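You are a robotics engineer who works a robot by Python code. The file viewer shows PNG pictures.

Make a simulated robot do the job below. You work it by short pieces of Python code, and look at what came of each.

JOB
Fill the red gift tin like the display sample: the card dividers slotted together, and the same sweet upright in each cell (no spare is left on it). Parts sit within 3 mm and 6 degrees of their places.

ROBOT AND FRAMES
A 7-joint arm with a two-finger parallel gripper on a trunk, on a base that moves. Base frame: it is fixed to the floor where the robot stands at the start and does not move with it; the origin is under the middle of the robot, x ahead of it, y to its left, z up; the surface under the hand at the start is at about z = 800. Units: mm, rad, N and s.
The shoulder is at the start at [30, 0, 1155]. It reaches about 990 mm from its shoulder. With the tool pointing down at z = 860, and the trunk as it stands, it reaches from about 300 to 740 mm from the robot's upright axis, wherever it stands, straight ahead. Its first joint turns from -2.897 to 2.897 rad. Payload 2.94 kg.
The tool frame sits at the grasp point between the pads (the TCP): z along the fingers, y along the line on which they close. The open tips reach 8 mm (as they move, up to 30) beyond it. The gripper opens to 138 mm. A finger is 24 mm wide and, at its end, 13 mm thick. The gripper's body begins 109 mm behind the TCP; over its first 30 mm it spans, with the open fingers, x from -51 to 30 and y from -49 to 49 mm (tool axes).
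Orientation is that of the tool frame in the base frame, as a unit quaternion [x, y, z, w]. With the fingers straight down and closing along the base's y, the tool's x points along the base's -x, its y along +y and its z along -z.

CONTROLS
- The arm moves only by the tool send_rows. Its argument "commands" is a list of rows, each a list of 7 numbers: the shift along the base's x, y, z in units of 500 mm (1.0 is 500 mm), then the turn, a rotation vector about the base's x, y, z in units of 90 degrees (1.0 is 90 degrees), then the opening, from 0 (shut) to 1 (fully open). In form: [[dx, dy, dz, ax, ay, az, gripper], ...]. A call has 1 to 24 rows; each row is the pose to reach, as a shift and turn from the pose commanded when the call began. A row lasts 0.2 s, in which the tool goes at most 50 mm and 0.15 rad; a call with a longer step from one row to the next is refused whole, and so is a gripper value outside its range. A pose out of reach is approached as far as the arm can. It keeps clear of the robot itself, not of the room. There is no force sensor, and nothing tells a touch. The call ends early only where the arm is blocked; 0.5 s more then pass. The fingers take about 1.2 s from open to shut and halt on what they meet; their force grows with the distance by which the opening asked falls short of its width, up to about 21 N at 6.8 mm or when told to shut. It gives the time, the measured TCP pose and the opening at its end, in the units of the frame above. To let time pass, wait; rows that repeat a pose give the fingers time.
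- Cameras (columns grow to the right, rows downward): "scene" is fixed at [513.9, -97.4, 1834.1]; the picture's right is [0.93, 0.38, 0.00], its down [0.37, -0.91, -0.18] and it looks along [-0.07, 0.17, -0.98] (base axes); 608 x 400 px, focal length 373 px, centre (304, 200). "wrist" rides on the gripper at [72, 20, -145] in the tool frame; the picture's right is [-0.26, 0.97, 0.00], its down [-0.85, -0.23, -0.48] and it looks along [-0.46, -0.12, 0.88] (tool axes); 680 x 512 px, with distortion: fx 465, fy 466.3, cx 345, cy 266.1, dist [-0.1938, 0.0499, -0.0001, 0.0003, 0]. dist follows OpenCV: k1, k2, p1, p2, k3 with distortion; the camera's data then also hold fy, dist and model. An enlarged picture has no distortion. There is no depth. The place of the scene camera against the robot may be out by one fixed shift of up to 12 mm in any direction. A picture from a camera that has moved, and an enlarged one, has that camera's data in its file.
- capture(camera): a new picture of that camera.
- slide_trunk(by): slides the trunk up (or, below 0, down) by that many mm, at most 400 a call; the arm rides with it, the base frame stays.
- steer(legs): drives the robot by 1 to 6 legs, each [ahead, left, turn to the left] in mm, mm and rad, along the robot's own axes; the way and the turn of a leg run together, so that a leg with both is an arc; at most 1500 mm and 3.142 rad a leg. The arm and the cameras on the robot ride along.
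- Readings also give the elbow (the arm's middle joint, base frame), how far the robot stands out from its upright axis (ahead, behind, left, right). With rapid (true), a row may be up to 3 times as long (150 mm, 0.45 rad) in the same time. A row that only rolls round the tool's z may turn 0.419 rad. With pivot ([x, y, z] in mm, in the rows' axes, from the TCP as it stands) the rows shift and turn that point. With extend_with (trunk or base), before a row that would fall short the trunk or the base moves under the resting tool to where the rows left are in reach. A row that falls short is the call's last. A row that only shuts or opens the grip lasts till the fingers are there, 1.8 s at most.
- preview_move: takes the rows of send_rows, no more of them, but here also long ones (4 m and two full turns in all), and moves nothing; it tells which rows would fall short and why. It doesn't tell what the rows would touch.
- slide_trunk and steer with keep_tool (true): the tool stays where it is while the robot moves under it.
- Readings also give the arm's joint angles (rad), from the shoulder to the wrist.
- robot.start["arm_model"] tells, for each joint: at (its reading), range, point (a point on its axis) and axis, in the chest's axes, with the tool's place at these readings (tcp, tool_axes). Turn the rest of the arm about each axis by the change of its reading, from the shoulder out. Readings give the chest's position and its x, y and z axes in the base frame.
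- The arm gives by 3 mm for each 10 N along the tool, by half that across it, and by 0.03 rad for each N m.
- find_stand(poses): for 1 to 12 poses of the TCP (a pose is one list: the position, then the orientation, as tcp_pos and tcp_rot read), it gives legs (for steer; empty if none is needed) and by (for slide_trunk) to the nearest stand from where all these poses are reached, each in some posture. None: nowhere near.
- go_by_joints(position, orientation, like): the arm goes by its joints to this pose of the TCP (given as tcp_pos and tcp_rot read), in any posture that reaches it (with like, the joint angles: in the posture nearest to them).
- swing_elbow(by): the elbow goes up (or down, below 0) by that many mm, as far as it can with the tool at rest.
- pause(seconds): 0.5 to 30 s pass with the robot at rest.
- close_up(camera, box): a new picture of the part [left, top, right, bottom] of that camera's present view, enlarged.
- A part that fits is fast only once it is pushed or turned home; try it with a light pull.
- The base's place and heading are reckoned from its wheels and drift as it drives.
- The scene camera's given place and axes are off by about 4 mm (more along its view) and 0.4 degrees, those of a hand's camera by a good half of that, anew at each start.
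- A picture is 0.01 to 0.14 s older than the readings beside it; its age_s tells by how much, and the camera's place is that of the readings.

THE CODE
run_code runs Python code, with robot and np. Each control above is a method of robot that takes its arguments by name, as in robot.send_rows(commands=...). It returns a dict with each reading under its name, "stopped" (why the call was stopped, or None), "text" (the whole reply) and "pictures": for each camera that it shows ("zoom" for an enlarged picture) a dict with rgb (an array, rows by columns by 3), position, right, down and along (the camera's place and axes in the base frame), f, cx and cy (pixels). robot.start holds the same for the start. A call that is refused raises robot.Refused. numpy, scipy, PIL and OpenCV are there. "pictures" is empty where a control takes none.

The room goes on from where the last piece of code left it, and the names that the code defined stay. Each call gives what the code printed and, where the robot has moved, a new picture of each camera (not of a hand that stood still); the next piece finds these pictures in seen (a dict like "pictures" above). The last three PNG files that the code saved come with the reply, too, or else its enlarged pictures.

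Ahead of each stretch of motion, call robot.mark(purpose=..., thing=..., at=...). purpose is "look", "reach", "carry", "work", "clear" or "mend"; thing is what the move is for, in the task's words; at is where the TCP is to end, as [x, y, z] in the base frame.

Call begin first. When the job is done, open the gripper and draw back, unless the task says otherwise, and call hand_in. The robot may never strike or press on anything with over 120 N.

Request:
begin()

```text
The code runs in /workdir/runs/start0.
time_s: 0.0
tcp_pos: [392.1, 126.8, 1133.7]
tcp_rot: [0.001, 1.0, 0.0, 0.001]
finger_gap: 138.0
joint angles: [-0.426, 0.038, -0.091, 1.939, 0.003, 1.164, 0.333]
elbow: [74.6, 15.5, 1513.9]
trunk travel left (down, up): [-375.0, 79.0]
robot x, y, heading: [-3.4, 0.4, 0.004]
stands out: [442.0, 283.0, 283.0, 283.0]
chest position: [0.2, 0.4, 1155.0]
chest axes: [[1.0, 0.0, 0.0], [0.0, 1.0, 0.0], [0.0, 0.0, 1.0]]
at 0 s; pictures: scene, wrist
```

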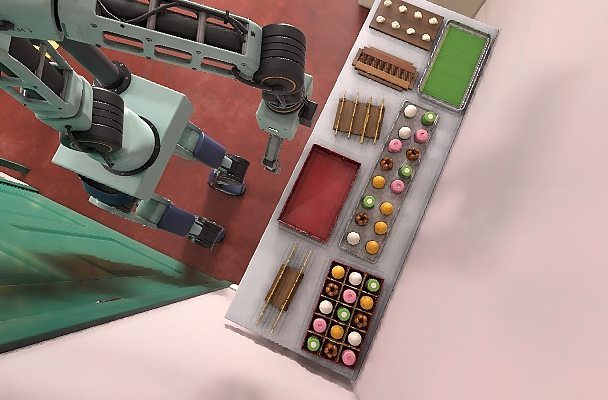

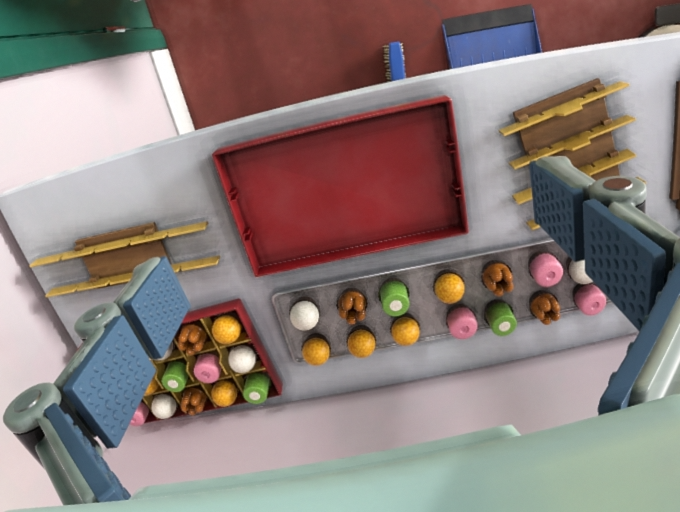

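```python
from PIL import Image
import json
print(robot.start.keys())
for k,v in robot.start.items():
    if k not in('pictures',): print(k, v)
for c,p in robot.start['pictures'].items():
    print(c,{k:v for k,v in p.items() if k!='rgb'})
Z={}
def zoom(cam,box,name):
    r=robot.close_up(camera=cam,box=box)
    p=r['pictures']['zoom']
    Image.fromarray(p['rgb']).save(name+'.png')
    Z[name]=p
    print(name,p['rgb'].shape,{k:v for k,v in p.items() if k!='rgb'})
    return p
zoom('scene',[280,250,400,380],'s_sample')
zoom('scene',[240,230,340,345],'s_long')
zoom('scene',[320,80,400,155],'s_short')
```

```text
dict_keys(['stopped', 'text', 'time_s', 'tcp_pos', 'tcp_rot', 'finger_gap', 'joint angles', 'elbow', 'trunk travel left (down, up)', 'robot x, y, heading', 'stands out', 'chest position', 'chest axes', 'pictures', 'arm_model'])
stopped None
text time_s: 0.0
tcp_pos: [392.1, 126.8, 1133.7]
tcp_rot: [0.001, 1.0, 0.0, 0.001]
finger_gap: 138.0
joint angles: [-0.426, 0.038, -0.091, 1.939, 0.003, 1.164, 0.333]
elbow: [74.6, 15.5, 1513.9]
trunk travel left (down, up): [-375.0, 79.0]
robot x, y, heading: [-3.4, 0.4, 0.004]
stands out: [442.0, 283.0, 283.0, 283.0]
chest position: [0.2, 0.4, 1155.0]
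chest axes: [[1.0, 0.0, 0.0], [0.0, 1.0, 0.0], [0.0, 0.0, 1.0]]
time_s 0.0
tcp_pos [392.1, 126.8, 1133.7]
tcp_rot [0.001, 1.0, 0.0, 0.001]
finger_gap 138.0
joint angles [-0.426, 0.038, -0.091, 1.939, 0.003, 1.164, 0.333]
elbow [74.6, 15.5, 1513.9]
trunk travel left (down, up) [-375.0, 79.0]
robot x, y, heading [-3.4, 0.4, 0.004]
stands out [442.0, 283.0, 283.0, 283.0]
chest position [0.2, 0.4, 1155.0]
chest axes [[1.0, 0.0, 0.0], [0.0, 1.0, 0.0], [0.0, 0.0, 1.0]]
arm_model {'at': [-0.42673, 0.03875, -0.09146, 1.93906, 0.00401, 1.16396, 0.33353], 'range': [[-2.86234, 2.86234], [-1.46608, 2.05949], [-2.56563, 2.56563], [0.03491, 2.56563], [-2.86234, 2.86234], [-2.00713, 2.00713], [-3.00197, 3.00197]], 'point': [[30.0, 0.0, -140.0], [30.0, 0.0, 0.0], [33.8, 1.7, 107.9], [75.0, 17.0, 358.4], [184.9, 55.3, 345.5], [391.4, 126.9, 251.3], [391.4, 126.9, 181.3]], 'axis': [[0.0, 0.0, -1.0], [-0.4138, 0.9104, 0.0], [0.0353, 0.0161, 0.9992], [-0.3291, 0.9443, -0.0035], [0.8677, 0.3009, -0.3958], [-0.3275, 0.9448, 0.0002], [-0.0001, 0.0002, -1.0]], 'slides': [False, False, False, False, False, False, False], 'tcp': [391.4, 126.9, -20.7], 'tool_axes': [[-1.0, -0.0001, 0.0001], [-0.0001, 1.0, 0.0002], [-0.0001, 0.0002, -1.0]]}
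scene {'position': array([ 513.9,  -97.4, 1834.1]), 'right': array([0.9255, 0.3787, 0.    ]), 'down': array([ 0.3723, -0.9101, -0.182 ]), 'along': array([-0.0689,  0.1685, -0.9833]), 'f': 372.9, 'cx': 304.0, 'cy': 200.0, 'age_s': 0.026}
wrist {'position': array([ 320.1,  145.3, 1279. ]), 'right': array([ 2.623e-01,  9.650e-01, -4.000e-04]), 'down': array([ 0.8491, -0.2306,  0.4752]), 'along': array([ 0.4584, -0.125 , -0.8799]), 'f': 465.0, 'cx': 345.0, 'cy': 266.1, 'fy': 466.3, 'dist': array([-1.938e-01,  4.990e-02, -1.000e-04,  3.000e-04,  0.000e+00]), 'model': 'radial', 'age_s': 0.031}
s_sample (400, 608, 3) {'position': array([ 513.9,  -97.4, 1834.1]), 'right': array([0.9255, 0.3787, 0.    ]), 'down': array([ 0.3723, -0.9101, -0.182 ]), 'along': array([-0.0689,  0.1685, -0.9833]), 'f': 1147.3, 'cx': 193.2, 'cy': -153.8, 'age_s': 0.026}
s_long (400, 608, 3) {'position': array([ 513.9,  -97.4, 1834.1]), 'right': array([0.9255, 0.3787, 0.    ]), 'down': array([ 0.3723, -0.9101, -0.182 ]), 'along': array([-0.0689,  0.1685, -0.9833]), 'f': 1296.9, 'cx': 352.7, 'cy': -104.3, 'age_s': 0.026}
s_short (400, 608, 3) {'position': array([ 513.9,  -97.4, 1834.1]), 'right': array([0.9255, 0.3787, 0.    ]), 'down': array([ 0.3723, -0.9101, -0.182 ]), 'along': array([-0.0689,  0.1685, -0.9833]), 'f': 1988.6, 'cx': 5.3, 'cy': 640.0, 'age_s': 0.026}
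at 0 s; pictures: s_sample.png, s_long.png, s_short.png
```

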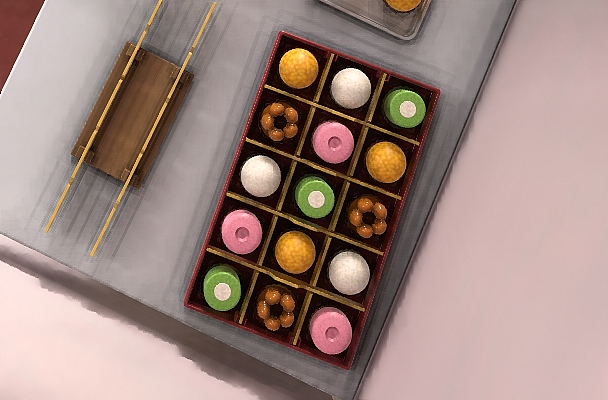

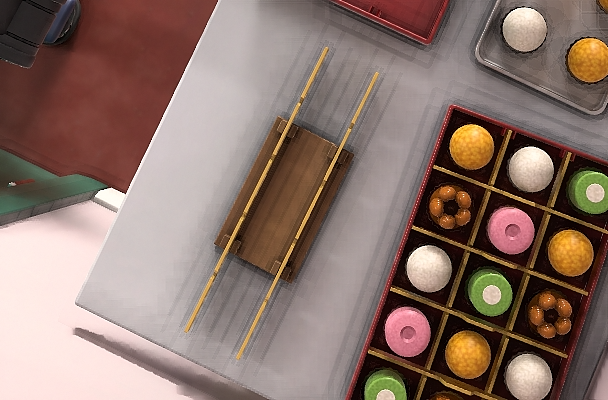

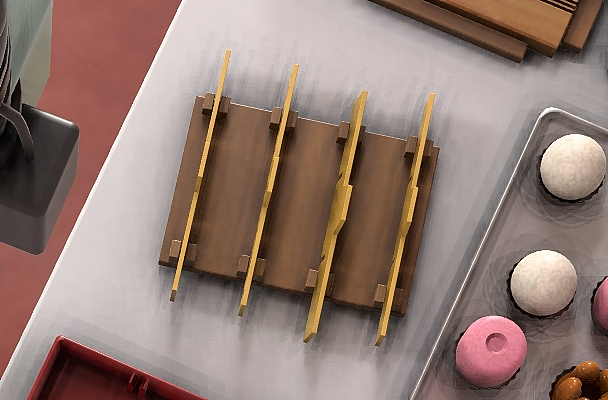

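```python
zoom('scene',[265,135,375,250],'s_tin')
zoom('scene',[365,95,445,185],'s_tray1')
zoom('scene',[330,175,420,265],'s_tray2')
```

```text
s_tin (400, 608, 3) {'position': array([ 513.9,  -97.4, 1834.1]), 'right': array([0.9255, 0.3787, 0.    ]), 'down': array([ 0.3723, -0.9101, -0.182 ]), 'along': array([-0.0689,  0.1685, -0.9833]), 'f': 1296.9, 'cx': 248.3, 'cy': 226.1, 'age_s': 0.026}
s_tray1 (400, 608, 3) {'position': array([ 513.9,  -97.4, 1834.1]), 'right': array([0.9255, 0.3787, 0.    ]), 'down': array([ 0.3723, -0.9101, -0.182 ]), 'along': array([-0.0689,  0.1685, -0.9833]), 'f': 1657.2, 'cx': -144.9, 'cy': 466.7, 'age_s': 0.026}
s_tray2 (400, 608, 3) {'position': array([ 513.9,  -97.4, 1834.1]), 'right': array([0.9255, 0.3787, 0.    ]), 'down': array([ 0.3723, -0.9101, -0.182 ]), 'along': array([-0.0689,  0.1685, -0.9833]), 'f': 1657.2, 'cx': -11.6, 'cy': 111.1, 'age_s': 0.026}
at 0 s; pictures: s_tin.png, s_tray1.png, s_tray2.png
```

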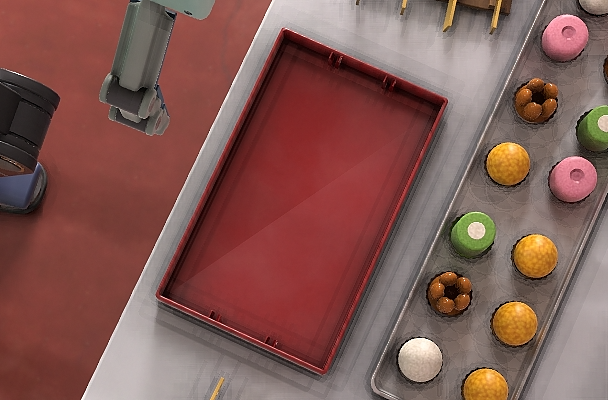

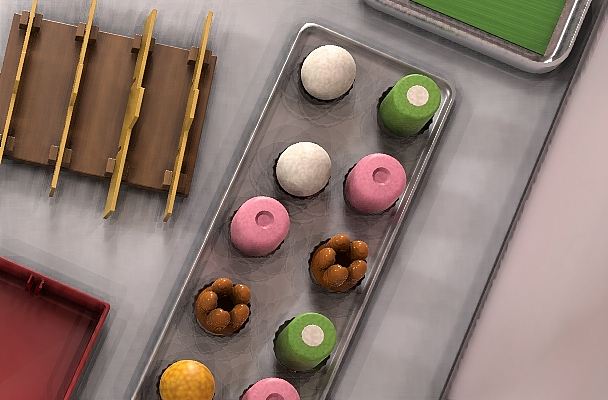

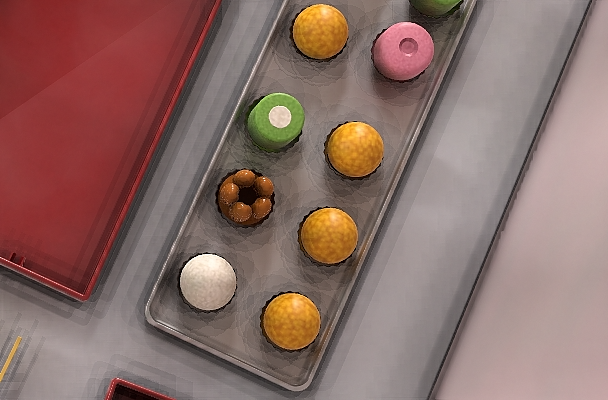

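```python
zoom('wrist',[490,70,650,240],'w_short')
zoom('wrist',[15,195,235,310],'w_long')
zoom('wrist',[200,80,480,290],'w_tin')
```

```text
w_short (513, 680, 3) {'position': array([ 320.1,  145.3, 1279. ]), 'right': array([ 2.623e-01,  9.650e-01, -4.000e-04]), 'down': array([ 0.8491, -0.2306,  0.4752]), 'along': array([ 0.4584, -0.125 , -0.8799]), 'f': 1218.8, 'cx': -308.2, 'cy': 582.8, 'age_s': 0.031}
w_long (513, 680, 3) {'position': array([ 320.1,  145.3, 1279. ]), 'right': array([ 2.623e-01,  9.650e-01, -4.000e-04]), 'down': array([ 0.8491, -0.2306,  0.4752]), 'along': array([ 0.4584, -0.125 , -0.8799]), 'f': 1224.3, 'cx': 972.8, 'cy': 296.6, 'age_s': 0.031}
w_tin (513, 680, 3) {'position': array([ 320.1,  145.3, 1279. ]), 'right': array([ 2.623e-01,  9.650e-01, -4.000e-04]), 'down': array([ 0.8491, -0.2306,  0.4752]), 'along': array([ 0.4584, -0.125 , -0.8799]), 'f': 1073.2, 'cx': 352.6, 'cy': 454.2, 'age_s': 0.031}
at 0 s; pictures: w_short.png, w_long.png, w_tin.png
```

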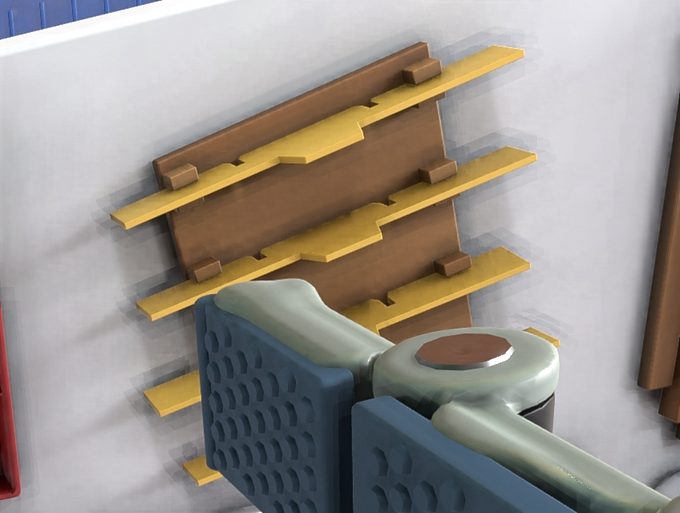

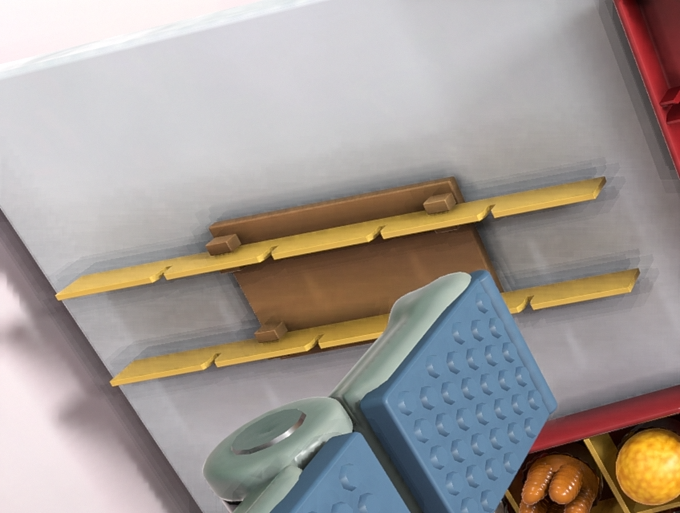

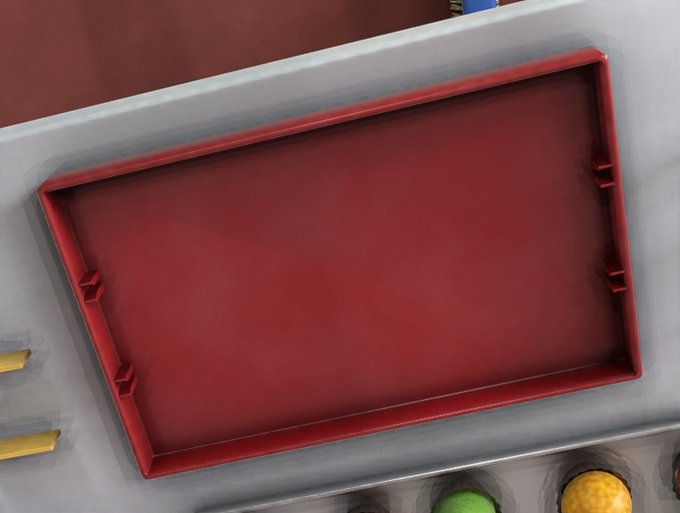

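```python
zoom('wrist',[120,290,300,430],'w_sample')
zoom('wrist',[270,250,450,385],'w_tray1')
zoom('wrist',[430,235,610,370],'w_tray2')
```

```text
w_sample (513, 680, 3) {'position': array([ 320.1,  145.3, 1279. ]), 'right': array([ 2.623e-01,  9.650e-01, -4.000e-04]), 'down': array([ 0.8491, -0.2306,  0.4752]), 'along': array([ 0.4584, -0.125 , -0.8799]), 'f': 1566.6, 'cx': 824.5, 'cy': -80.6, 'age_s': 0.031}
w_tray1 (513, 680, 3) {'position': array([ 320.1,  145.3, 1279. ]), 'right': array([ 2.623e-01,  9.650e-01, -4.000e-04]), 'down': array([ 0.8491, -0.2306,  0.4752]), 'along': array([ 0.4584, -0.125 , -0.8799]), 'f': 1720.3, 'cx': 282.4, 'cy': 62.0, 'age_s': 0.031}
w_tray2 (513, 680, 3) {'position': array([ 320.1,  145.3, 1279. ]), 'right': array([ 2.623e-01,  9.650e-01, -4.000e-04]), 'down': array([ 0.8491, -0.2306,  0.4752]), 'along': array([ 0.4584, -0.125 , -0.8799]), 'f': 1575.5, 'cx': -290.3, 'cy': 122.9, 'age_s': 0.031}
at 0 s; pictures: w_sample.png, w_tray1.png, w_tray2.png
```

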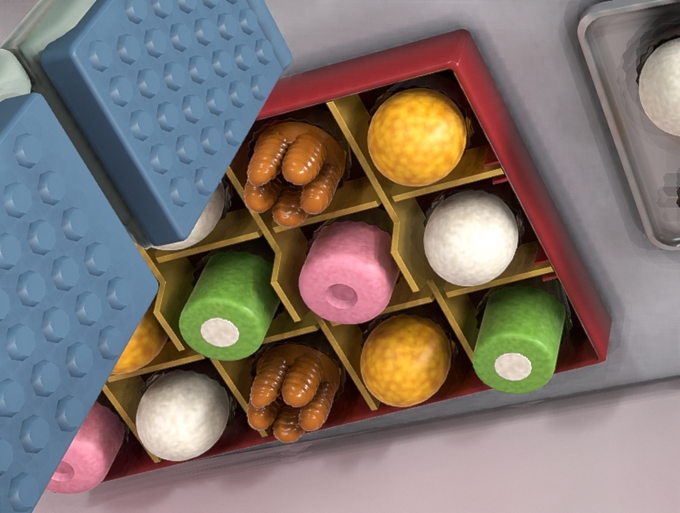

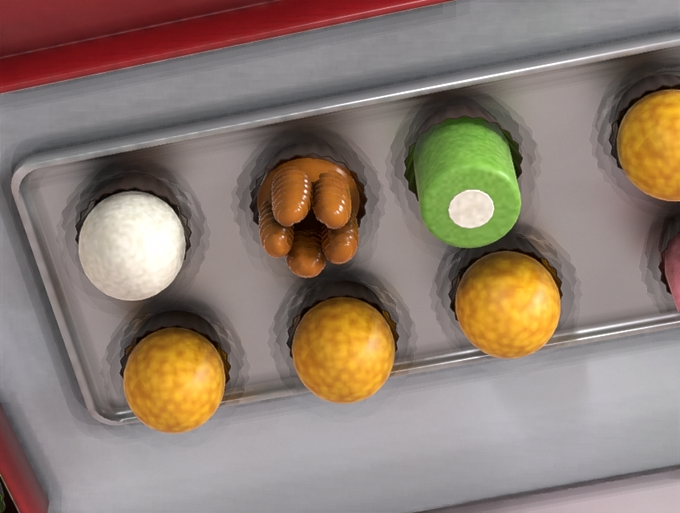

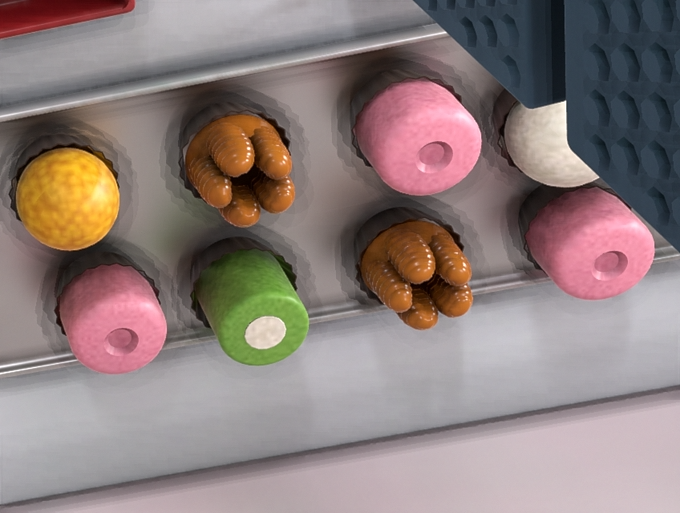

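```python
zoom('wrist',[195,140,308,280],'w_tinL')
zoom('wrist',[400,90,513,240],'w_tinR')
zoom('scene',[295,255,396,322],'s_sample1')
```

```text
w_tinL (513, 680, 3) {'position': array([ 320.1,  145.3, 1279. ]), 'right': array([ 2.623e-01,  9.650e-01, -4.000e-04]), 'down': array([ 0.8491, -0.2306,  0.4752]), 'along': array([ 0.4584, -0.125 , -0.8799]), 'f': 1651.2, 'cx': 681.8, 'cy': 462.8, 'age_s': 0.031}
w_tinR (513, 680, 3) {'position': array([ 320.1,  145.3, 1279. ]), 'right': array([ 2.623e-01,  9.650e-01, -4.000e-04]), 'down': array([ 0.8491, -0.2306,  0.4752]), 'along': array([ 0.4584, -0.125 , -0.8799]), 'f': 1496.0, 'cx': -34.6, 'cy': 597.1, 'age_s': 0.031}
s_sample1 (400, 608, 3) {'position': array([ 513.9,  -97.4, 1834.1]), 'right': array([0.9255, 0.3787, 0.    ]), 'down': array([ 0.3723, -0.9101, -0.182 ]), 'along': array([-0.0689,  0.1685, -0.9833]), 'f': 2226.0, 'cx': 56.2, 'cy': -328.4, 'age_s': 0.026}
at 0 s; pictures: w_tinL.png, w_tinR.png, s_sample1.png
```

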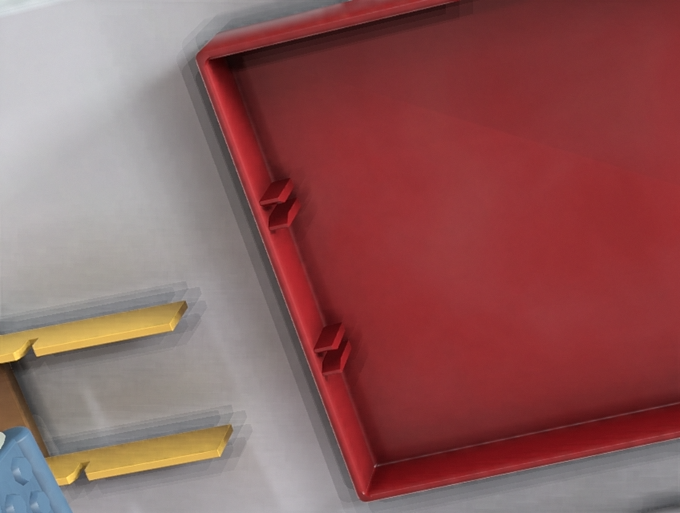

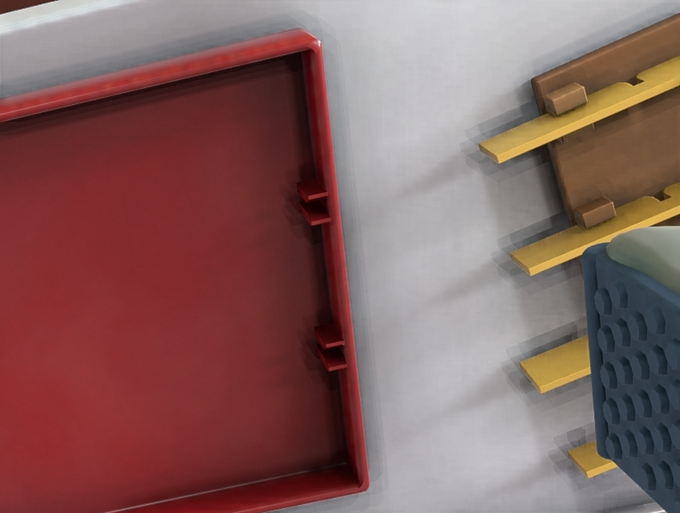

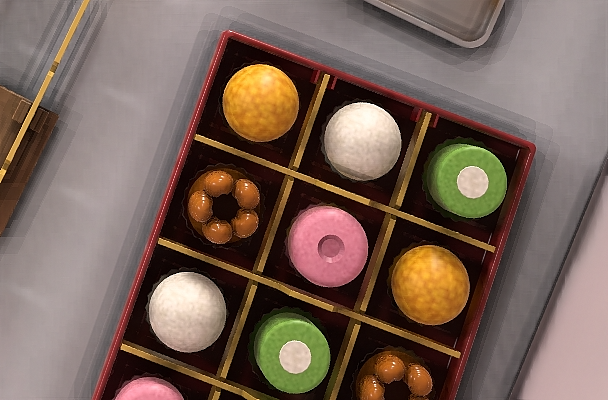

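```python
import cv2
from scipy.spatial.transform import Rotation as Rot
from scipy.optimize import least_squares
np.set_printoptions(precision=2,suppress=True,linewidth=160)
def Rm(p):
    R=np.array([p['right'],p['down'],p['along']],float)
    U,S,Vt=np.linalg.svd(R); return U@Vt
def ray(p,uv):
    u,v=uv
    if 'dist' in p:
        K=np.array([[p['f'],0,p['cx']],[0,p['fy'],p['cy']],[0,0,1]])
        n=cv2.undistortPointsIter(np.array([[[u,v]]],float),K,np.array(p['dist']),None,None,(3,50,1e-9))[0,0]
    else: n=[(u-p['cx'])/p['f'],(v-p['cy'])/p['f']]
    d=Rm(p).T@np.array([n[0],n[1],1.]); return np.array(p['position'],float),d/np.linalg.norm(d)
def proj(p,X):
    X=np.atleast_2d(np.array(X,float)); c=(X-p['position'])@Rm(p).T
    x=c[:,0]/c[:,2]; y=c[:,1]/c[:,2]
    if 'dist' in p:
        k1,k2,p1,p2,k3=p['dist']; r2=x*x+y*y; s=1+k1*r2+k2*r2**2+k3*r2**3
        x,y=x*s+2*p1*x*y+p2*(r2+2*x*x), y*s+p1*(r2+2*y*y)+2*p2*x*y
    return np.c_[x*p['f']+p['cx'],y*p.get('fy',p['f'])+p['cy']]
def onz(p,uv,z):
    o,d=ray(p,uv); return o+d*(z-o[2])/d[2]
def tri(*obs):
    A=np.zeros((3,3));b=np.zeros(3);rs=[]
    for p,uv in obs:
        o,d=ray(p,uv);M=np.eye(3)-np.outer(d,d);A+=M;b+=M@o;rs.append((o,M))
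    X=np.linalg.solve(A,b); return X,np.array([np.linalg.norm(M@(X-o)) for o,M in rs])
for w,s in [((38,189),(156,296)),((606,54),(283,28)),((641,376),(448,99)),((146,478),(326,374))]:
    print(tri((Z['w_tin'],w),(Z['s_tin'],s)), onz(Z['w_tin'],w,825), onz(Z['s_tin'],s,825))
print('long')
for w,s in [((57,297),(187,331)),((600,194),(327,48)),((112,383),(238,358)),((633,289),(377,72))]:
    print(tri((Z['w_long'],w),(Z['s_long'],s)))
print('short')
for w,s in [((126,226),(172,300)),((524,53),(228,50)),((152,318),(241,315)),((537,156),(297,65)),((161,413),(308,341)),((530,266),(366,92)),((199,484),(379,345))]:
    print(tri((Z['w_short'],w),(Z['s_short'],s)))
print('green tops', tri((Z['w_tray1'],(471,209)),(Z['s_tray2'],(280,117))), tri((Z['w_tray2'],(265,332)),(Z['s_tray1'],(313,335))), tri((Z['w_sample'],(513,366)),(Z['s_sample1'],(472,181))), tri((Z['w_sample'],(219,332)),(Z['s_sample1'],(295,356))))
```

```text
(array([397.27,  -6.54, 843.36]), array([2.59, 2.59])) [398.28 -14.45 825.  ] [397.34  -3.44 825.  ]
(array([406.87, 227.95, 841.33]), array([4.94, 4.94])) [407.59 226.4  825.  ] [407.21 238.03 825.  ]
(array([550.54, 224.47, 832.99]), array([5.76, 5.76])) [551.94 220.32 825.  ] [552.69 232.85 825.  ]
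(array([540.2 , -13.16, 836.11]), array([3.62, 3.62])) [542.99 -19.67 825.  ] [543.05  -9.59 825.  ]
long
(array([ 452.67, -274.56,  841.71]), array([2.35, 2.35]))
(array([469.13, -45.02, 838.04]), array([2.05, 2.05]))
(array([ 494.86, -277.94,  840.91]), array([2.2, 2.2]))
(array([511.15, -47.84, 839.91]), array([2.4, 2.4]))
short
(array([455.15, 274.96, 828.82]), array([3.18, 3.18]))
(array([432.73, 419.54, 821.47]), array([6.37, 6.37]))
(array([492.14, 281.24, 828.21]), array([3.17, 3.17]))
(array([470.6 , 426.86, 819.38]), array([6.2, 6.2]))
(array([530.14, 280.41, 830.64]), array([3.02, 3.02]))
(array([510.9 , 425.2 , 821.54]), array([6.16, 6.16]))
(array([565.79, 293.34, 828.38]), array([3.07, 3.07]))
green tops (array([606.8 , 129.49, 853.2 ]), array([4.59, 4.59])) (array([672.5 , 248.16, 848.42]), array([5.63, 5.63])) (array([692.51, -70.53, 854.37]), array([3.46, 3.46])) (array([ 648.02, -166.01,  855.92]), array([3.02, 3.02]))
at 0 s; pictures: none, as the robot has not moved
```

```python
S0=robot.start['pictures']['scene']; W0=robot.start['pictures']['wrist']
def Rtool(yaw):  # yaw about base z from the start orientation
    return Rot.from_euler('z',yaw,degrees=True)*Rot.from_quat([0,1,0,0])
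sw1={'W1':(328,73),'G1':(412,100),'W2':(303,170),'P1':(377,182),'P2':(261,225),'B1':(338,262),'B2':(223,305),'G2':(307,339)}
sw2={'Y1':(320,31),'P3':(404,50),'G3':(277,120),'Y2':(355,149),'B3':(246,196),'Y3':(329,235),'W3':(208,281),'Y4':(292,321)}
SW={}
for k,uv in sw1.items(): SW[k]=onz(Z['s_tray1'],uv,835)+[0,-10,0]
for k,uv in sw2.items(): SW[k]=onz(Z['s_tray2'],uv,835)+[0,-10,0]
for k,v in SW.items(): print(k,v,np.hypot(*v[:2]))
poses=[list(SW['G1'][:2])+[860]+list(Rtool(45).as_quat()),list(SW['G1'][:2])+[940]+list(Rtool(45).as_quat()),[460,-160,850]+list(Rtool(-90).as_quat()),[420,10,850]+list(Rtool(45).as_quat()),[460,-160,850]+list(Rtool(90).as_quat())]
r=robot.find_stand(poses=[[float(a) for a in p] for p in poses]); print(r['text'])
cur=np.array(robot.start['tcp_pos'])
for tgt,yaw in [([461,-160,850],-90),([461,-160,850],90),([690,390,860],45),([690,390,860],-45),([690,390,860],0)]:
    d=(np.array(tgt)-cur)/500
    r=robot.preview_move(commands=[[*map(float,d),0,0,yaw/90,0.3]]); print(tgt,yaw,r['text'])
```

```text
W1 [627.35 416.28 835.  ] 752.9000719434753
G1 [683.12 419.26 835.  ] 801.5224820724818
W2 [634.31 348.43 835.  ] 723.7060130219935
P1 [680.34 358.63 835.  ] 769.078173860141
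P2 [621.96 303.99 835.  ] 692.2715696723849
B1 [674.86 299.42 835.  ] 738.3014307329756
B2 [617.61 245.8  835.  ] 664.7273536517743
G2 [673.44 244.98 835.  ] 716.6179471400746
Y1 [614.67 188.11 835.  ] 642.8080727544902
P3 [666.82 196.44 835.  ] 695.14861077914
G3 [609.59 125.58 835.  ] 622.3912125591021
Y2 [659.95 126.75 835.  ] 672.0116760307934
B3 [608.55  74.49 835.  ] 613.0871596126806
Y3 [663.38  71.25 835.  ] 667.1929445973032
W3 [605.54  17.59 835.  ] 605.7999182324914
Y4 [660.64  14.29 835.  ] 660.7970886832001
legs: [[75.0, 225.0, 0.0]]
by: 0.0
[461, -160, 850] -90 every row is in reach
[461, -160, 850] 90 every row is in reach
[690, 390, 860] 45 would fall short: row 1 (row 1: the arm is stretched; short by 66.0 mm and 0.105 rad; no clear posture reaches the last pose from here; it does with the base 200.0 mm ahead and 0.0 to the left; it does with the tool turned by [0.367, -0.367, 0.0] rad about the base axes; with extend_with the robot looks for a place from which the rows are in reach)
[690, 390, 860] -45 would fall short: row 1 (row 1: the arm is stretched; short by 67.0 mm and 0.105 rad; no clear posture reaches the last pose from here; it does with the base 200.0 mm ahead and 0.0 to the left; it does with the tool turned by [0.367, -0.367, 0.0] rad about the base axes; with extend_with the robot looks for a place from which the rows are in reach)
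[690, 390, 860] 0 would fall short: row 1 (row 1: the arm is stretched; short by 66.0 mm and 0.0 rad; no clear posture reaches the last pose from here; it does with the base 200.0 mm ahead and 0.0 to the left; it does with the tool turned by [0.367, -0.367, 0.0] rad about the base axes; with extend_with the robot looks for a place from which the rows are in reach)
at 0 s; pictures: scene, wrist
```

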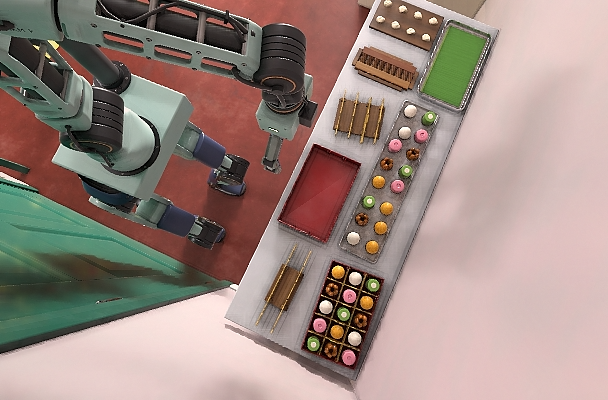

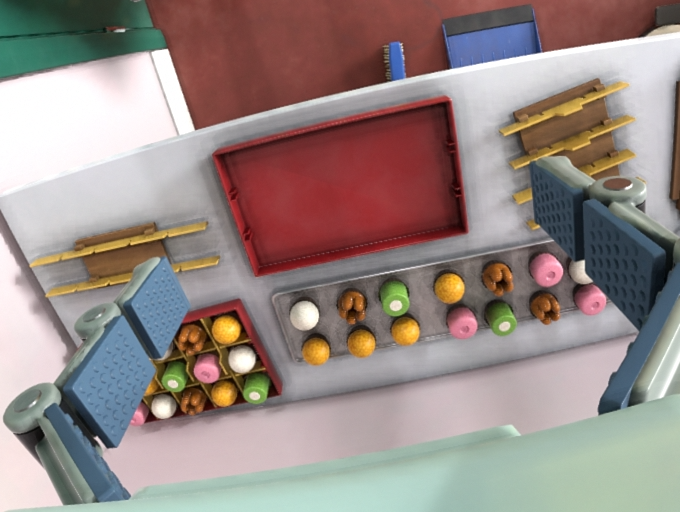

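```python
for uv in [(395,42),(397,80),(443,20),(533,5),(542,50),(447,68),(660,20)]: print(uv,onz(W0,uv,0))
for uv in [(228,175),(245,185),(205,232),(222,238),(360,5),(232,286)]: print(uv,onz(S0,uv,0))
zoom('scene',[150,0,400,260],'s_floor')
zoom('wrist',[360,0,680,120],'w_floor')
zoom('scene',[230,60,331,180],'s_hand')
```

```text
(395, 42) [387.89 259.92   0.  ]
(397, 80) [484.17 242.62   0.  ]
(443, 20) [363.   393.03   0.  ]
(533, 5) [374.53 634.34   0.  ]
(542, 50) [493.67 642.1    0.  ]
(447, 68) [485.19 378.78   0.  ]
(660, 20) [475.54 996.03   0.  ]
(228, 175) [-19.67 190.27   0.  ]
(245, 185) [ 81.06 175.4    0.  ]
(205, 232) [  -5.12 -116.05    0.  ]
(222, 238) [  84.61 -111.2     0.  ]
(360, 5) [ 256.52 1350.78    0.  ]
(232, 286) [ 224.56 -302.28    0.  ]
s_floor (400, 608, 3) {'position': array([ 513.9,  -97.4, 1834.1]), 'right': array([0.93, 0.38, 0.  ]), 'down': array([ 0.37, -0.91, -0.18]), 'along': array([-0.07,  0.17, -0.98]), 'f': 573.6, 'cx': 348.6, 'cy': 307.7, 'age_s': 0.026}
w_floor (513, 680, 3) {'position': array([ 320.1,  145.3, 1279. ]), 'right': array([ 0.26,  0.96, -0.  ]), 'down': array([ 0.85, -0.23,  0.48]), 'along': array([ 0.46, -0.12, -0.88]), 'f': 825.4, 'cx': -27.2, 'cy': 567.6, 'age_s': 0.031}
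s_hand (400, 608, 3) {'position': array([ 513.9,  -97.4, 1834.1]), 'right': array([0.93, 0.38, 0.  ]), 'down': array([ 0.37, -0.91, -0.18]), 'along': array([-0.07,  0.17, -0.98]), 'f': 1242.9, 'cx': 382.3, 'cy': 466.7, 'age_s': 0.026}
at 0 s; pictures: s_floor.png, w_floor.png, s_hand.png
```

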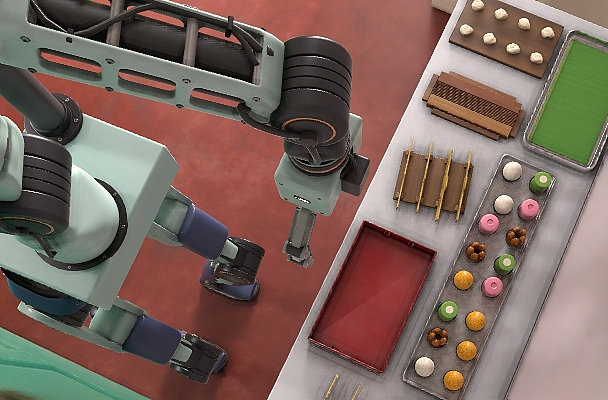

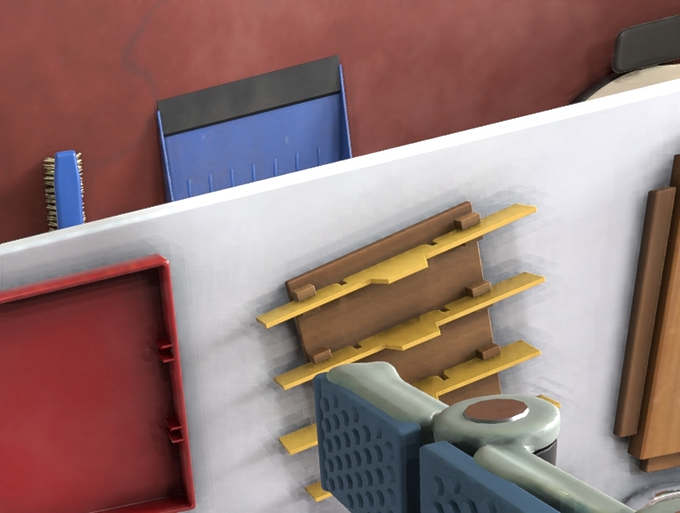

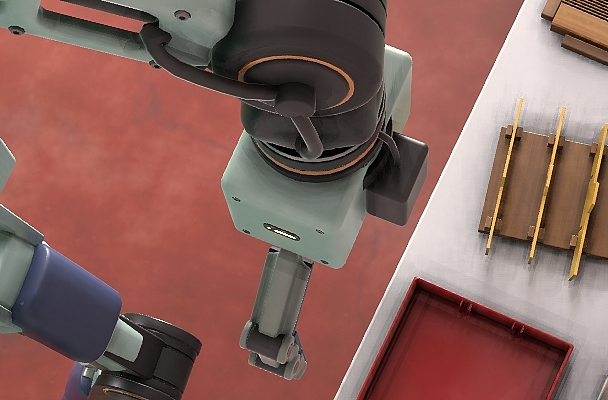

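```python
LOG=[]
def keep(r,name=None):
    global last
    last=r
    LOG.append((name,{k:v for k,v in r.items() if k!='pictures'}))
    print(name, r['time_s'], r['tcp_pos'], r['tcp_rot'], r['finger_gap'], r.get('joint angles'), r.get('chest position'), 'STOP:' , r['stopped'])
    return r
robot.mark(purpose='reach',thing='long card divider (stand from which tin, dividers and sweets are all in reach)',at=[412,347,1134])
r=keep(robot.steer(legs=[[20,220,0]]),'steer'); print(r['text'])
```

```text
steer 2.6 [410.5, 348.6, 1134.2] [0.001, 1.0, 0.0, 0.001] 138.0 [-0.428, 0.038, -0.091, 1.939, 0.003, 1.164, 0.333] [19.3, 222.6, 1153.7] STOP: None
time_s: 2.6
tcp_pos: [410.5, 348.6, 1134.2]
tcp_rot: [0.001, 1.0, 0.0, 0.001]
finger_gap: 138.0
joint angles: [-0.428, 0.038, -0.091, 1.939, 0.003, 1.164, 0.333]
elbow: [94.6, 241.9, 1514.1]
trunk travel left (down, up): [-375.0, 79.0]
robot x, y, heading: [21.7, 222.8, -0.004]
stands out: [442.0, 283.0, 283.0, 283.0]
chest position: [19.3, 222.6, 1153.7]
chest axes: [[1.0, -0.0009, 0.0001], [0.0009, 1.0, 0.0003], [-0.0001, -0.0003, 1.0]]
at 3 s; pictures: scene, wrist
```

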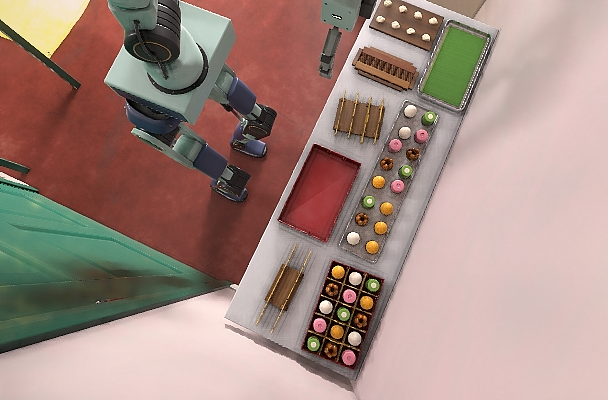

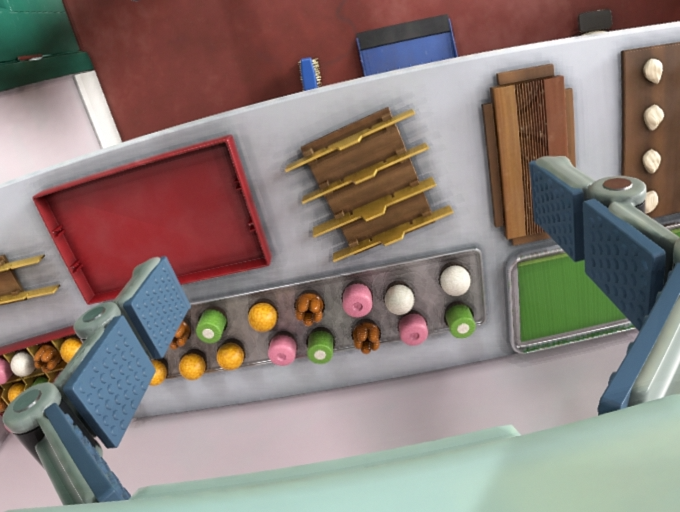

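```python
import time
W1=seen['wrist']; S1=seen['scene']
np.set_printoptions(precision=2,suppress=True,linewidth=160)
def zoom(cam,box,name):
    r=robot.close_up(camera=cam,box=[float(b) for b in box])
    p=r['pictures']['zoom']
    Image.fromarray(p['rgb']).save(name+'.png')
    Z[name]=p; p['tcp_pos']=r.get('tcp_pos'); p['tcp_rot']=r.get('tcp_rot')
    return p
t=time.time()
zoom('wrist',[275,100,465,270],'w1_short')
zoom('wrist',[25,125,280,315],'w1_tin')
zoom('wrist',[270,235,490,375],'w1_tray')
print(time.time()-t, W1['position'], Z['w1_tin']['tcp_pos'])
```

```text
5.889064311981201 [ 338.8  367.8 1279.2] None
at 3 s; pictures: w1_short.png, w1_tin.png, w1_tray.png
```

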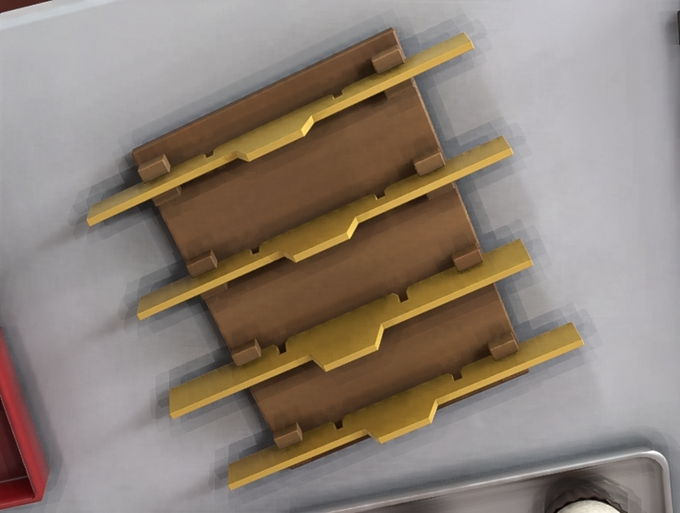

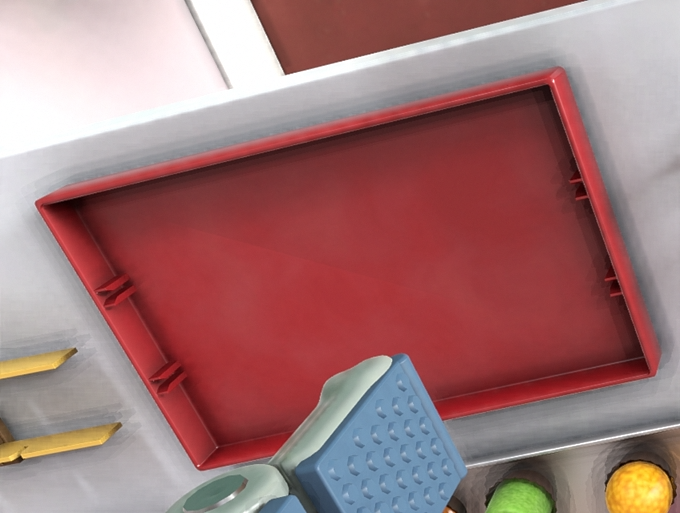

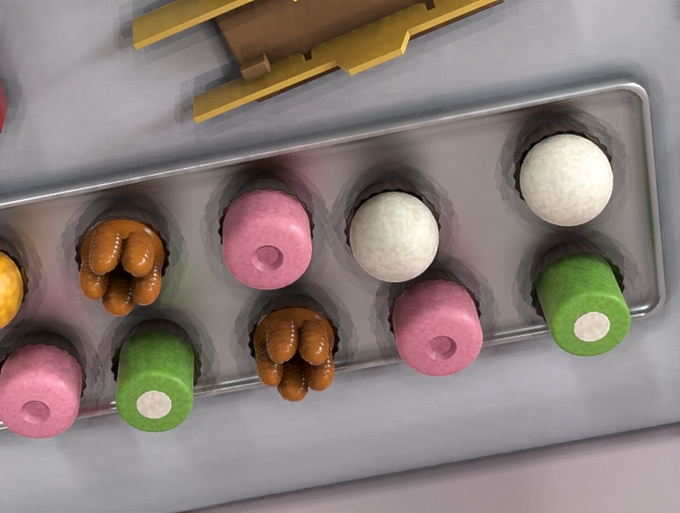

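```python
for a,b in [((38,189),(36,204)),((641,376),(657,374)),((146,478),(198,470))]:
    print(tri((Z['w_tin'],a),(Z['w1_tin'],b)))
print('short')
for a,b in [((126,226),(91,225)),((524,53),(474,47)),((152,318),(141,319)),((537,156),(513,152)),((161,413),(173,418)),((530,266),(532,264)),((199,484),(232,488)),((308,162),(251,160)),((365,138),(307,134)),((325,262),(295,261)),((382,239),(351,236))]:
    print(tri((Z['w_short'],a),(Z['w1_short'],b)))
print('G2',tri((Z['w_tray2'],(265,332)),(Z['w1_tray'],(154,404))))
print('P2',tri((Z['w_tray2'],(434,156)),(Z['w1_tray'],(267,258))))
print('P1',tri((Z['w_tray2'],(610,264)),(Z['w1_tray'],(441,348))))
print('P3',tri((Z['w_tray2'],(122,341)),(Z['w1_tray'],(35,412))))
zoom('wrist',[90,245,215,370],'w1_padL')
zoom('wrist',[510,145,630,275],'w1_padR')
```

```text
(array([398.18, -14.47, 824.89]), array([0.11, 0.11]))
(array([554.39, 221.13, 820.08]), array([0.05, 0.05]))
(array([541.9 , -18.95, 826.9 ]), array([0.14, 0.14]))
short
(array([456.47, 273.75, 821.73]), array([0.27, 0.27]))
(array([433.61, 412.97, 820.3 ]), array([0.21, 0.21]))
(array([493.82, 279.9 , 821.8 ]), array([0.27, 0.27]))
(array([470.58, 419.05, 820.59]), array([0.23, 0.23]))
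(array([533.39, 279.67, 822.75]), array([0.54, 0.54]))
(array([510.97, 418.35, 821.2 ]), array([0.15, 0.15]))
(array([568.59, 292.39, 821.43]), array([0.03, 0.03]))
(array([446.97, 333.99, 833.76]), array([0.15, 0.15]))
(array([444.08, 353.81, 832.64]), array([0.33, 0.33]))
(array([484.47, 339.14, 833.14]), array([0.28, 0.28]))
(array([481.49, 359.61, 832.2 ]), array([0.47, 0.47]))
G2 (array([675.98, 244.22, 841.06]), array([0.13, 0.13]))
P2 (array([622.95, 304.42, 837.86]), array([0.2, 0.2]))
P1 (array([681.42, 359.3 , 837.5 ]), array([0.44, 0.44]))
P3 (array([668.21, 196.89, 839.69]), array([0.24, 0.24]))
at 3 s; pictures: w1_padL.png, w1_padR.png
```

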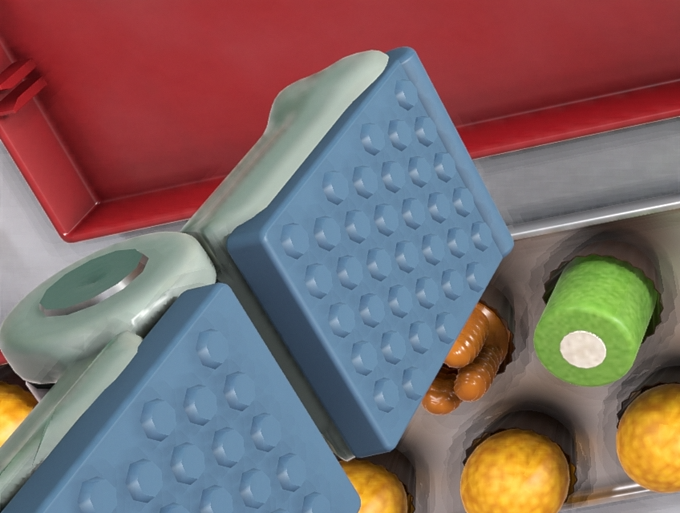

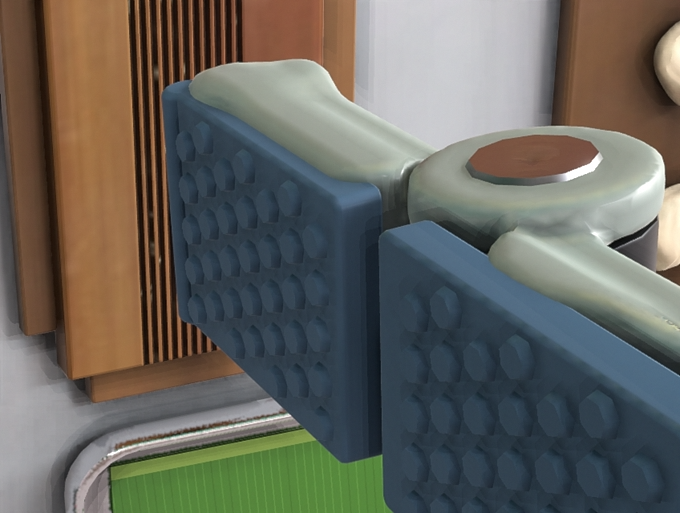

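```python
def totool(r,X):
    return Rot.from_quat(r['tcp_rot']).inv().apply(np.array(X)-np.array(r['tcp_pos']))
def raytool(r,p,uv):
    o,d=ray(p,uv); Ri=Rot.from_quat(r['tcp_rot']).inv(); return Ri.apply(o-np.array(r['tcp_pos'])),Ri.apply(d)
def onax(o,d,ax,val): return o+d*(val-o[ax])/d[ax]
print(totool(last,W1['position']), totool(robot.start,W0['position']))
for uv in [(411,50),(513,246),(264,240),(388,454)]: print(onax(*raytool(last,Z['w1_padL'],uv),1,-69))
for uv in [(165,93),(180,319),(341,207),(343,461)]: print(onax(*raytool(last,Z['w1_padR'],uv),1,69))
for yaw in (90,-90):
  for tgt in ([461,-160,850],[450,105,850],[445,345,850]):
    d=(np.array(tgt)-np.array(last['tcp_pos']))/500
    r=robot.preview_move(commands=[[*map(float,d),0,0,yaw/90,0.3]]); print(tgt,yaw,r['text'])
```

```text
[  71.45   19.06 -145.14] [  71.75   18.36 -145.44]
[ 12.72 -69.    10.46]
[-11.14 -69.    10.57]
[ 12.81 -69.   -23.56]
[ -9.9  -69.   -23.94]
[14.88 69.    5.74]
[-8.38 69.    6.41]
[ 16.28  69.   -29.35]
[ -5.6   69.   -28.47]
[461, -160, 850] 90 every row is in reach
[450, 105, 850] 90 every row is in reach
[445, 345, 850] 90 every row is in reach
[461, -160, 850] -90 every row is in reach
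[450, 105, 850] -90 every row is in reach
[445, 345, 850] -90 every row is in reach
at 3 s; pictures: scene, wrist
```

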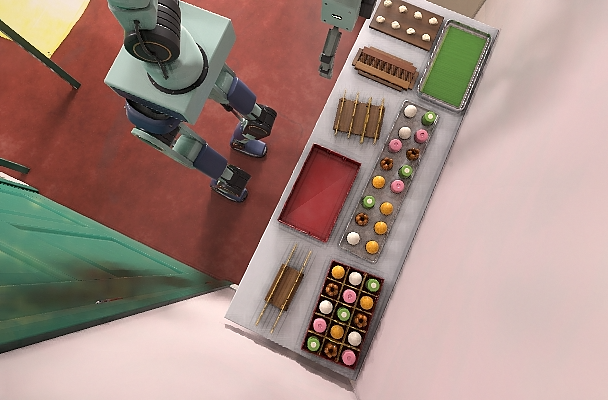

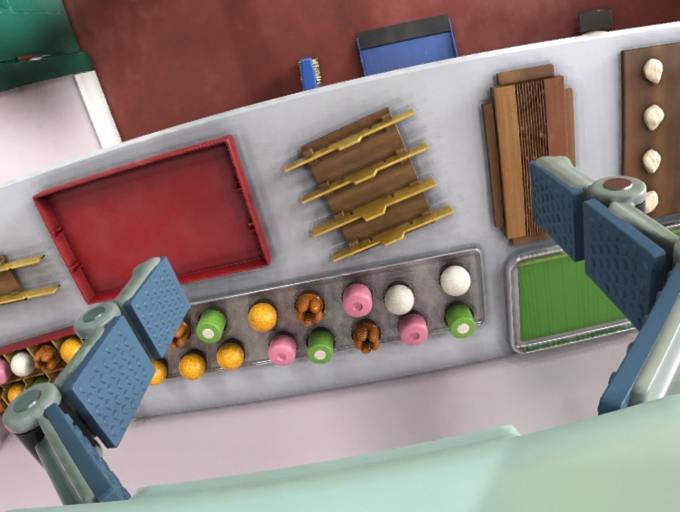

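```python
zoom('scene',[300,330,405,400],'s_corner')
zoom('scene',[200,270,305,340],'s_corner2')
zoom('scene',[420,0,608,124],'s_corner3')
for uv in [(500,30),(355,378),(225,318),(375,0)]: print(onz(S0,uv,800)+[0,-10,0])
for uv in [(200,412),(400,380),(600,342)]: print(onz(W1,uv,800))
```

```text
[798.54 791.26 800.  ]
[ 741.37 -314.34  800.  ]
[ 367.69 -305.83  800.  ]
[406.03 743.39 800.  ]
[767.94  27.6  800.  ]
[779.6  325.17 800.  ]
[796.88 607.97 800.  ]
at 3 s; pictures: s_corner.png, s_corner2.png, s_corner3.png
```

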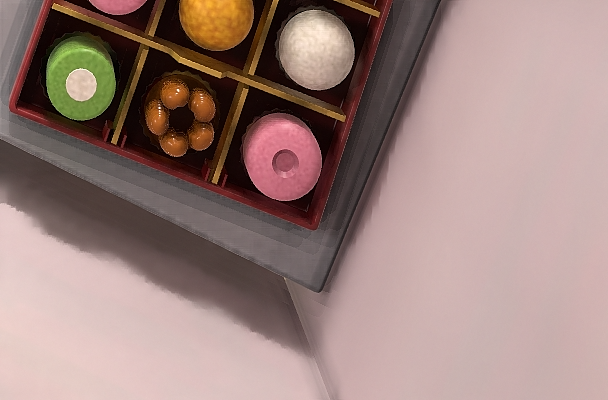

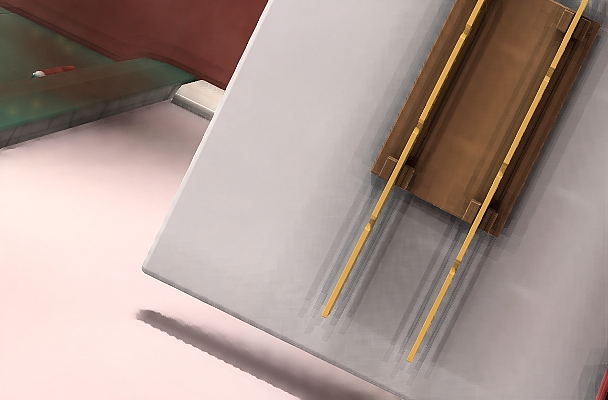

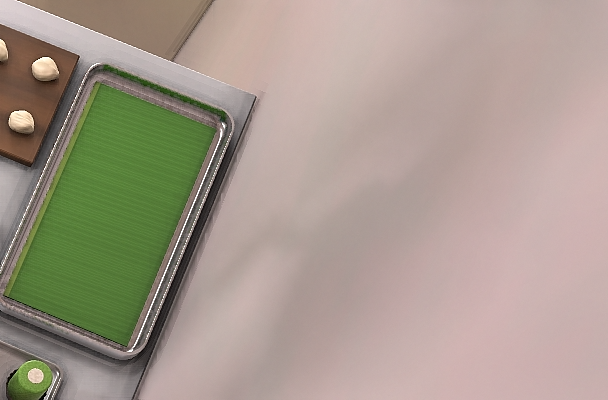

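```python
CMD={'p':np.array(last['tcp_pos'],float),'R':Rtool(0.0),'g':138.0}
def Rt(yaw,tx=0,ty=0):
    return Rot.from_rotvec(np.radians([tx,ty,0]))*Rtool(yaw)
def plan(wps,acc=500.,wmax=0.70):
    """wps: list of dict(p,R,g,v,r): v speed limit on the leg to it, r corner radius at it"""
    P=[CMD['p']]+[np.array(w['p'],float) for w in wps]
    Rs=[CMD['R']];G=[CMD['g']]
    for w in wps: Rs.append(w.get('R',Rs[-1]));G.append(w.get('g',G[-1]))
    rv=[(R*CMD['R'].inv()).as_rotvec() for R in Rs]
    Q=[np.r_[P[i],rv[i],G[i]] for i in range(len(P))]
    V=[w.get('v',240.) for w in wps]
    L=[max(np.linalg.norm(P[i+1]-P[i]),1e-6) for i in range(len(wps))]
    pts=[Q[0]];vl=[V[0]]
    def line(a,b,v):
        n=max(2,int(np.linalg.norm(b[:3]-a[:3])/0.5),int(np.linalg.norm(b[3:6]-a[3:6])/0.002))
        for t in np.linspace(0,1,n+1)[1:]: pts.append(a+(b-a)*t);vl.append(v)
    cur=Q[0]
    for i in range(1,len(Q)):
        r=wps[i-1].get('r',0) if i<len(Q)-1 else 0
        if r>0:
            a=Q[i]+(Q[i-1]-Q[i])*min(r/L[i-1],0.5); b=Q[i]+(Q[i+1]-Q[i])*min(r/L[i],0.5)
            line(cur,a,V[i-1])
            for t in np.linspace(0,1,int(4*r)+2)[1:]:
                pts.append((1-t)**2*a+2*t*(1-t)*Q[i]+t*t*b); vl.append(V[i-1]*(1-t)+V[i]*t)
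            cur=b
        else: line(cur,Q[i],V[i-1]);cur=Q[i]
    pts=np.array(pts);vl=np.array(vl,float)
    dp=np.linalg.norm(np.diff(pts[:,:3],axis=0),axis=1); dr=np.linalg.norm(np.diff(pts[:,3:6],axis=0),axis=1)
    ds=np.maximum(np.maximum(dp,dr/wmax*vl[1:]),1e-9)
    v=vl.copy();v[0]=min(v[0],30);v[-1]=min(v[-1],8)
    for i in range(1,len(v)): v[i]=min(v[i],np.sqrt(v[i-1]**2+2*acc*ds[i-1]))
    for i in range(len(v)-2,-1,-1): v[i]=min(v[i],np.sqrt(v[i+1]**2+2*acc*ds[i]))
    T=np.r_[0,np.cumsum(ds/((v[1:]+v[:-1])/2))]
    n=max(1,int(np.ceil(T[-1]/0.2-1e-6)))
    ts=np.linspace(0,T[-1],n+1)[1:]
    q=np.array([np.interp(ts,T,pts[:,k]) for k in range(7)]).T
    return q
def torows(q):
    return [[*map(float,(a[:3]-CMD['p'])/500),*map(float,a[3:6]/(np.pi/2)),float(np.clip(a[6]/138,0,1))] for a in q]
def send(q,name=None):
    assert len(q)<=24,len(q)
    r=robot.send_rows(commands=torows(q))
    CMD['p']=q[-1][:3].copy();CMD['R']=Rot.from_rotvec(q[-1][3:6])*CMD['R'];CMD['g']=q[-1][6]
    keep(r,name)
    e=(Rot.from_quat(r['tcp_rot'])*CMD['R'].inv()).as_rotvec()
    LOG[-1][1]['cmd']=(CMD['p'].copy(),CMD['R'].as_quat(),CMD['g'])
    print('   rows',len(q),'meas-cmd',np.array(r['tcp_pos'])-CMD['p'],'rot mrad',e*1000)
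    if r['stopped'] or 'short' in r['text']: print(r['text'])
    return r
def go(wps,name=None,**k): return send(plan(wps,**k),name)
def grip(g,name=None):
    return send(np.array([np.r_[CMD['p'],0,0,0,g]]),name)
for uv in [(57,297),(600,194),(112,383),(633,289)]: print(onz(Z['w_long'],uv,826))
q=plan([dict(p=[445,150,1010],R=Rtool(-93),g=22)])
print(robot.preview_move(commands=torows(q))['text'])
robot.mark(purpose='reach',thing='first long card divider',at=[461,-165,845])
r=send(q,'A'); WA=r['pictures']['wrist']; rA=r
print(totool(r,WA['position']))
```

```text
[ 455.32 -290.94  826.  ]
[471.53 -51.5  826.  ]
[ 498.9  -293.61  826.  ]
[515.3  -55.55 826.  ]
every row is in reach
A 5.9 [445.4, 149.2, 1010.4] [0.725, 0.689, 0.0, -0.002] 21.4 [-0.166, 0.272, -0.396, 2.061, 0.147, 0.834, 1.306] [19.0, 222.1, 1154.8] STOP: None
   rows 14 meas-cmd [ 0.4 -0.8  0.4] rot mrad [2.9  2.75 1.45]
Traceback (most recent call last):
  File "code14", line 58, in <module>
    r=send(q,'A'); WA=r['pictures']['wrist']; rA=r
                      ~~~~~~~~~~~~~^^^^^^^^^
KeyError: 'wrist'
at 6 s; pictures: scene, wrist
```

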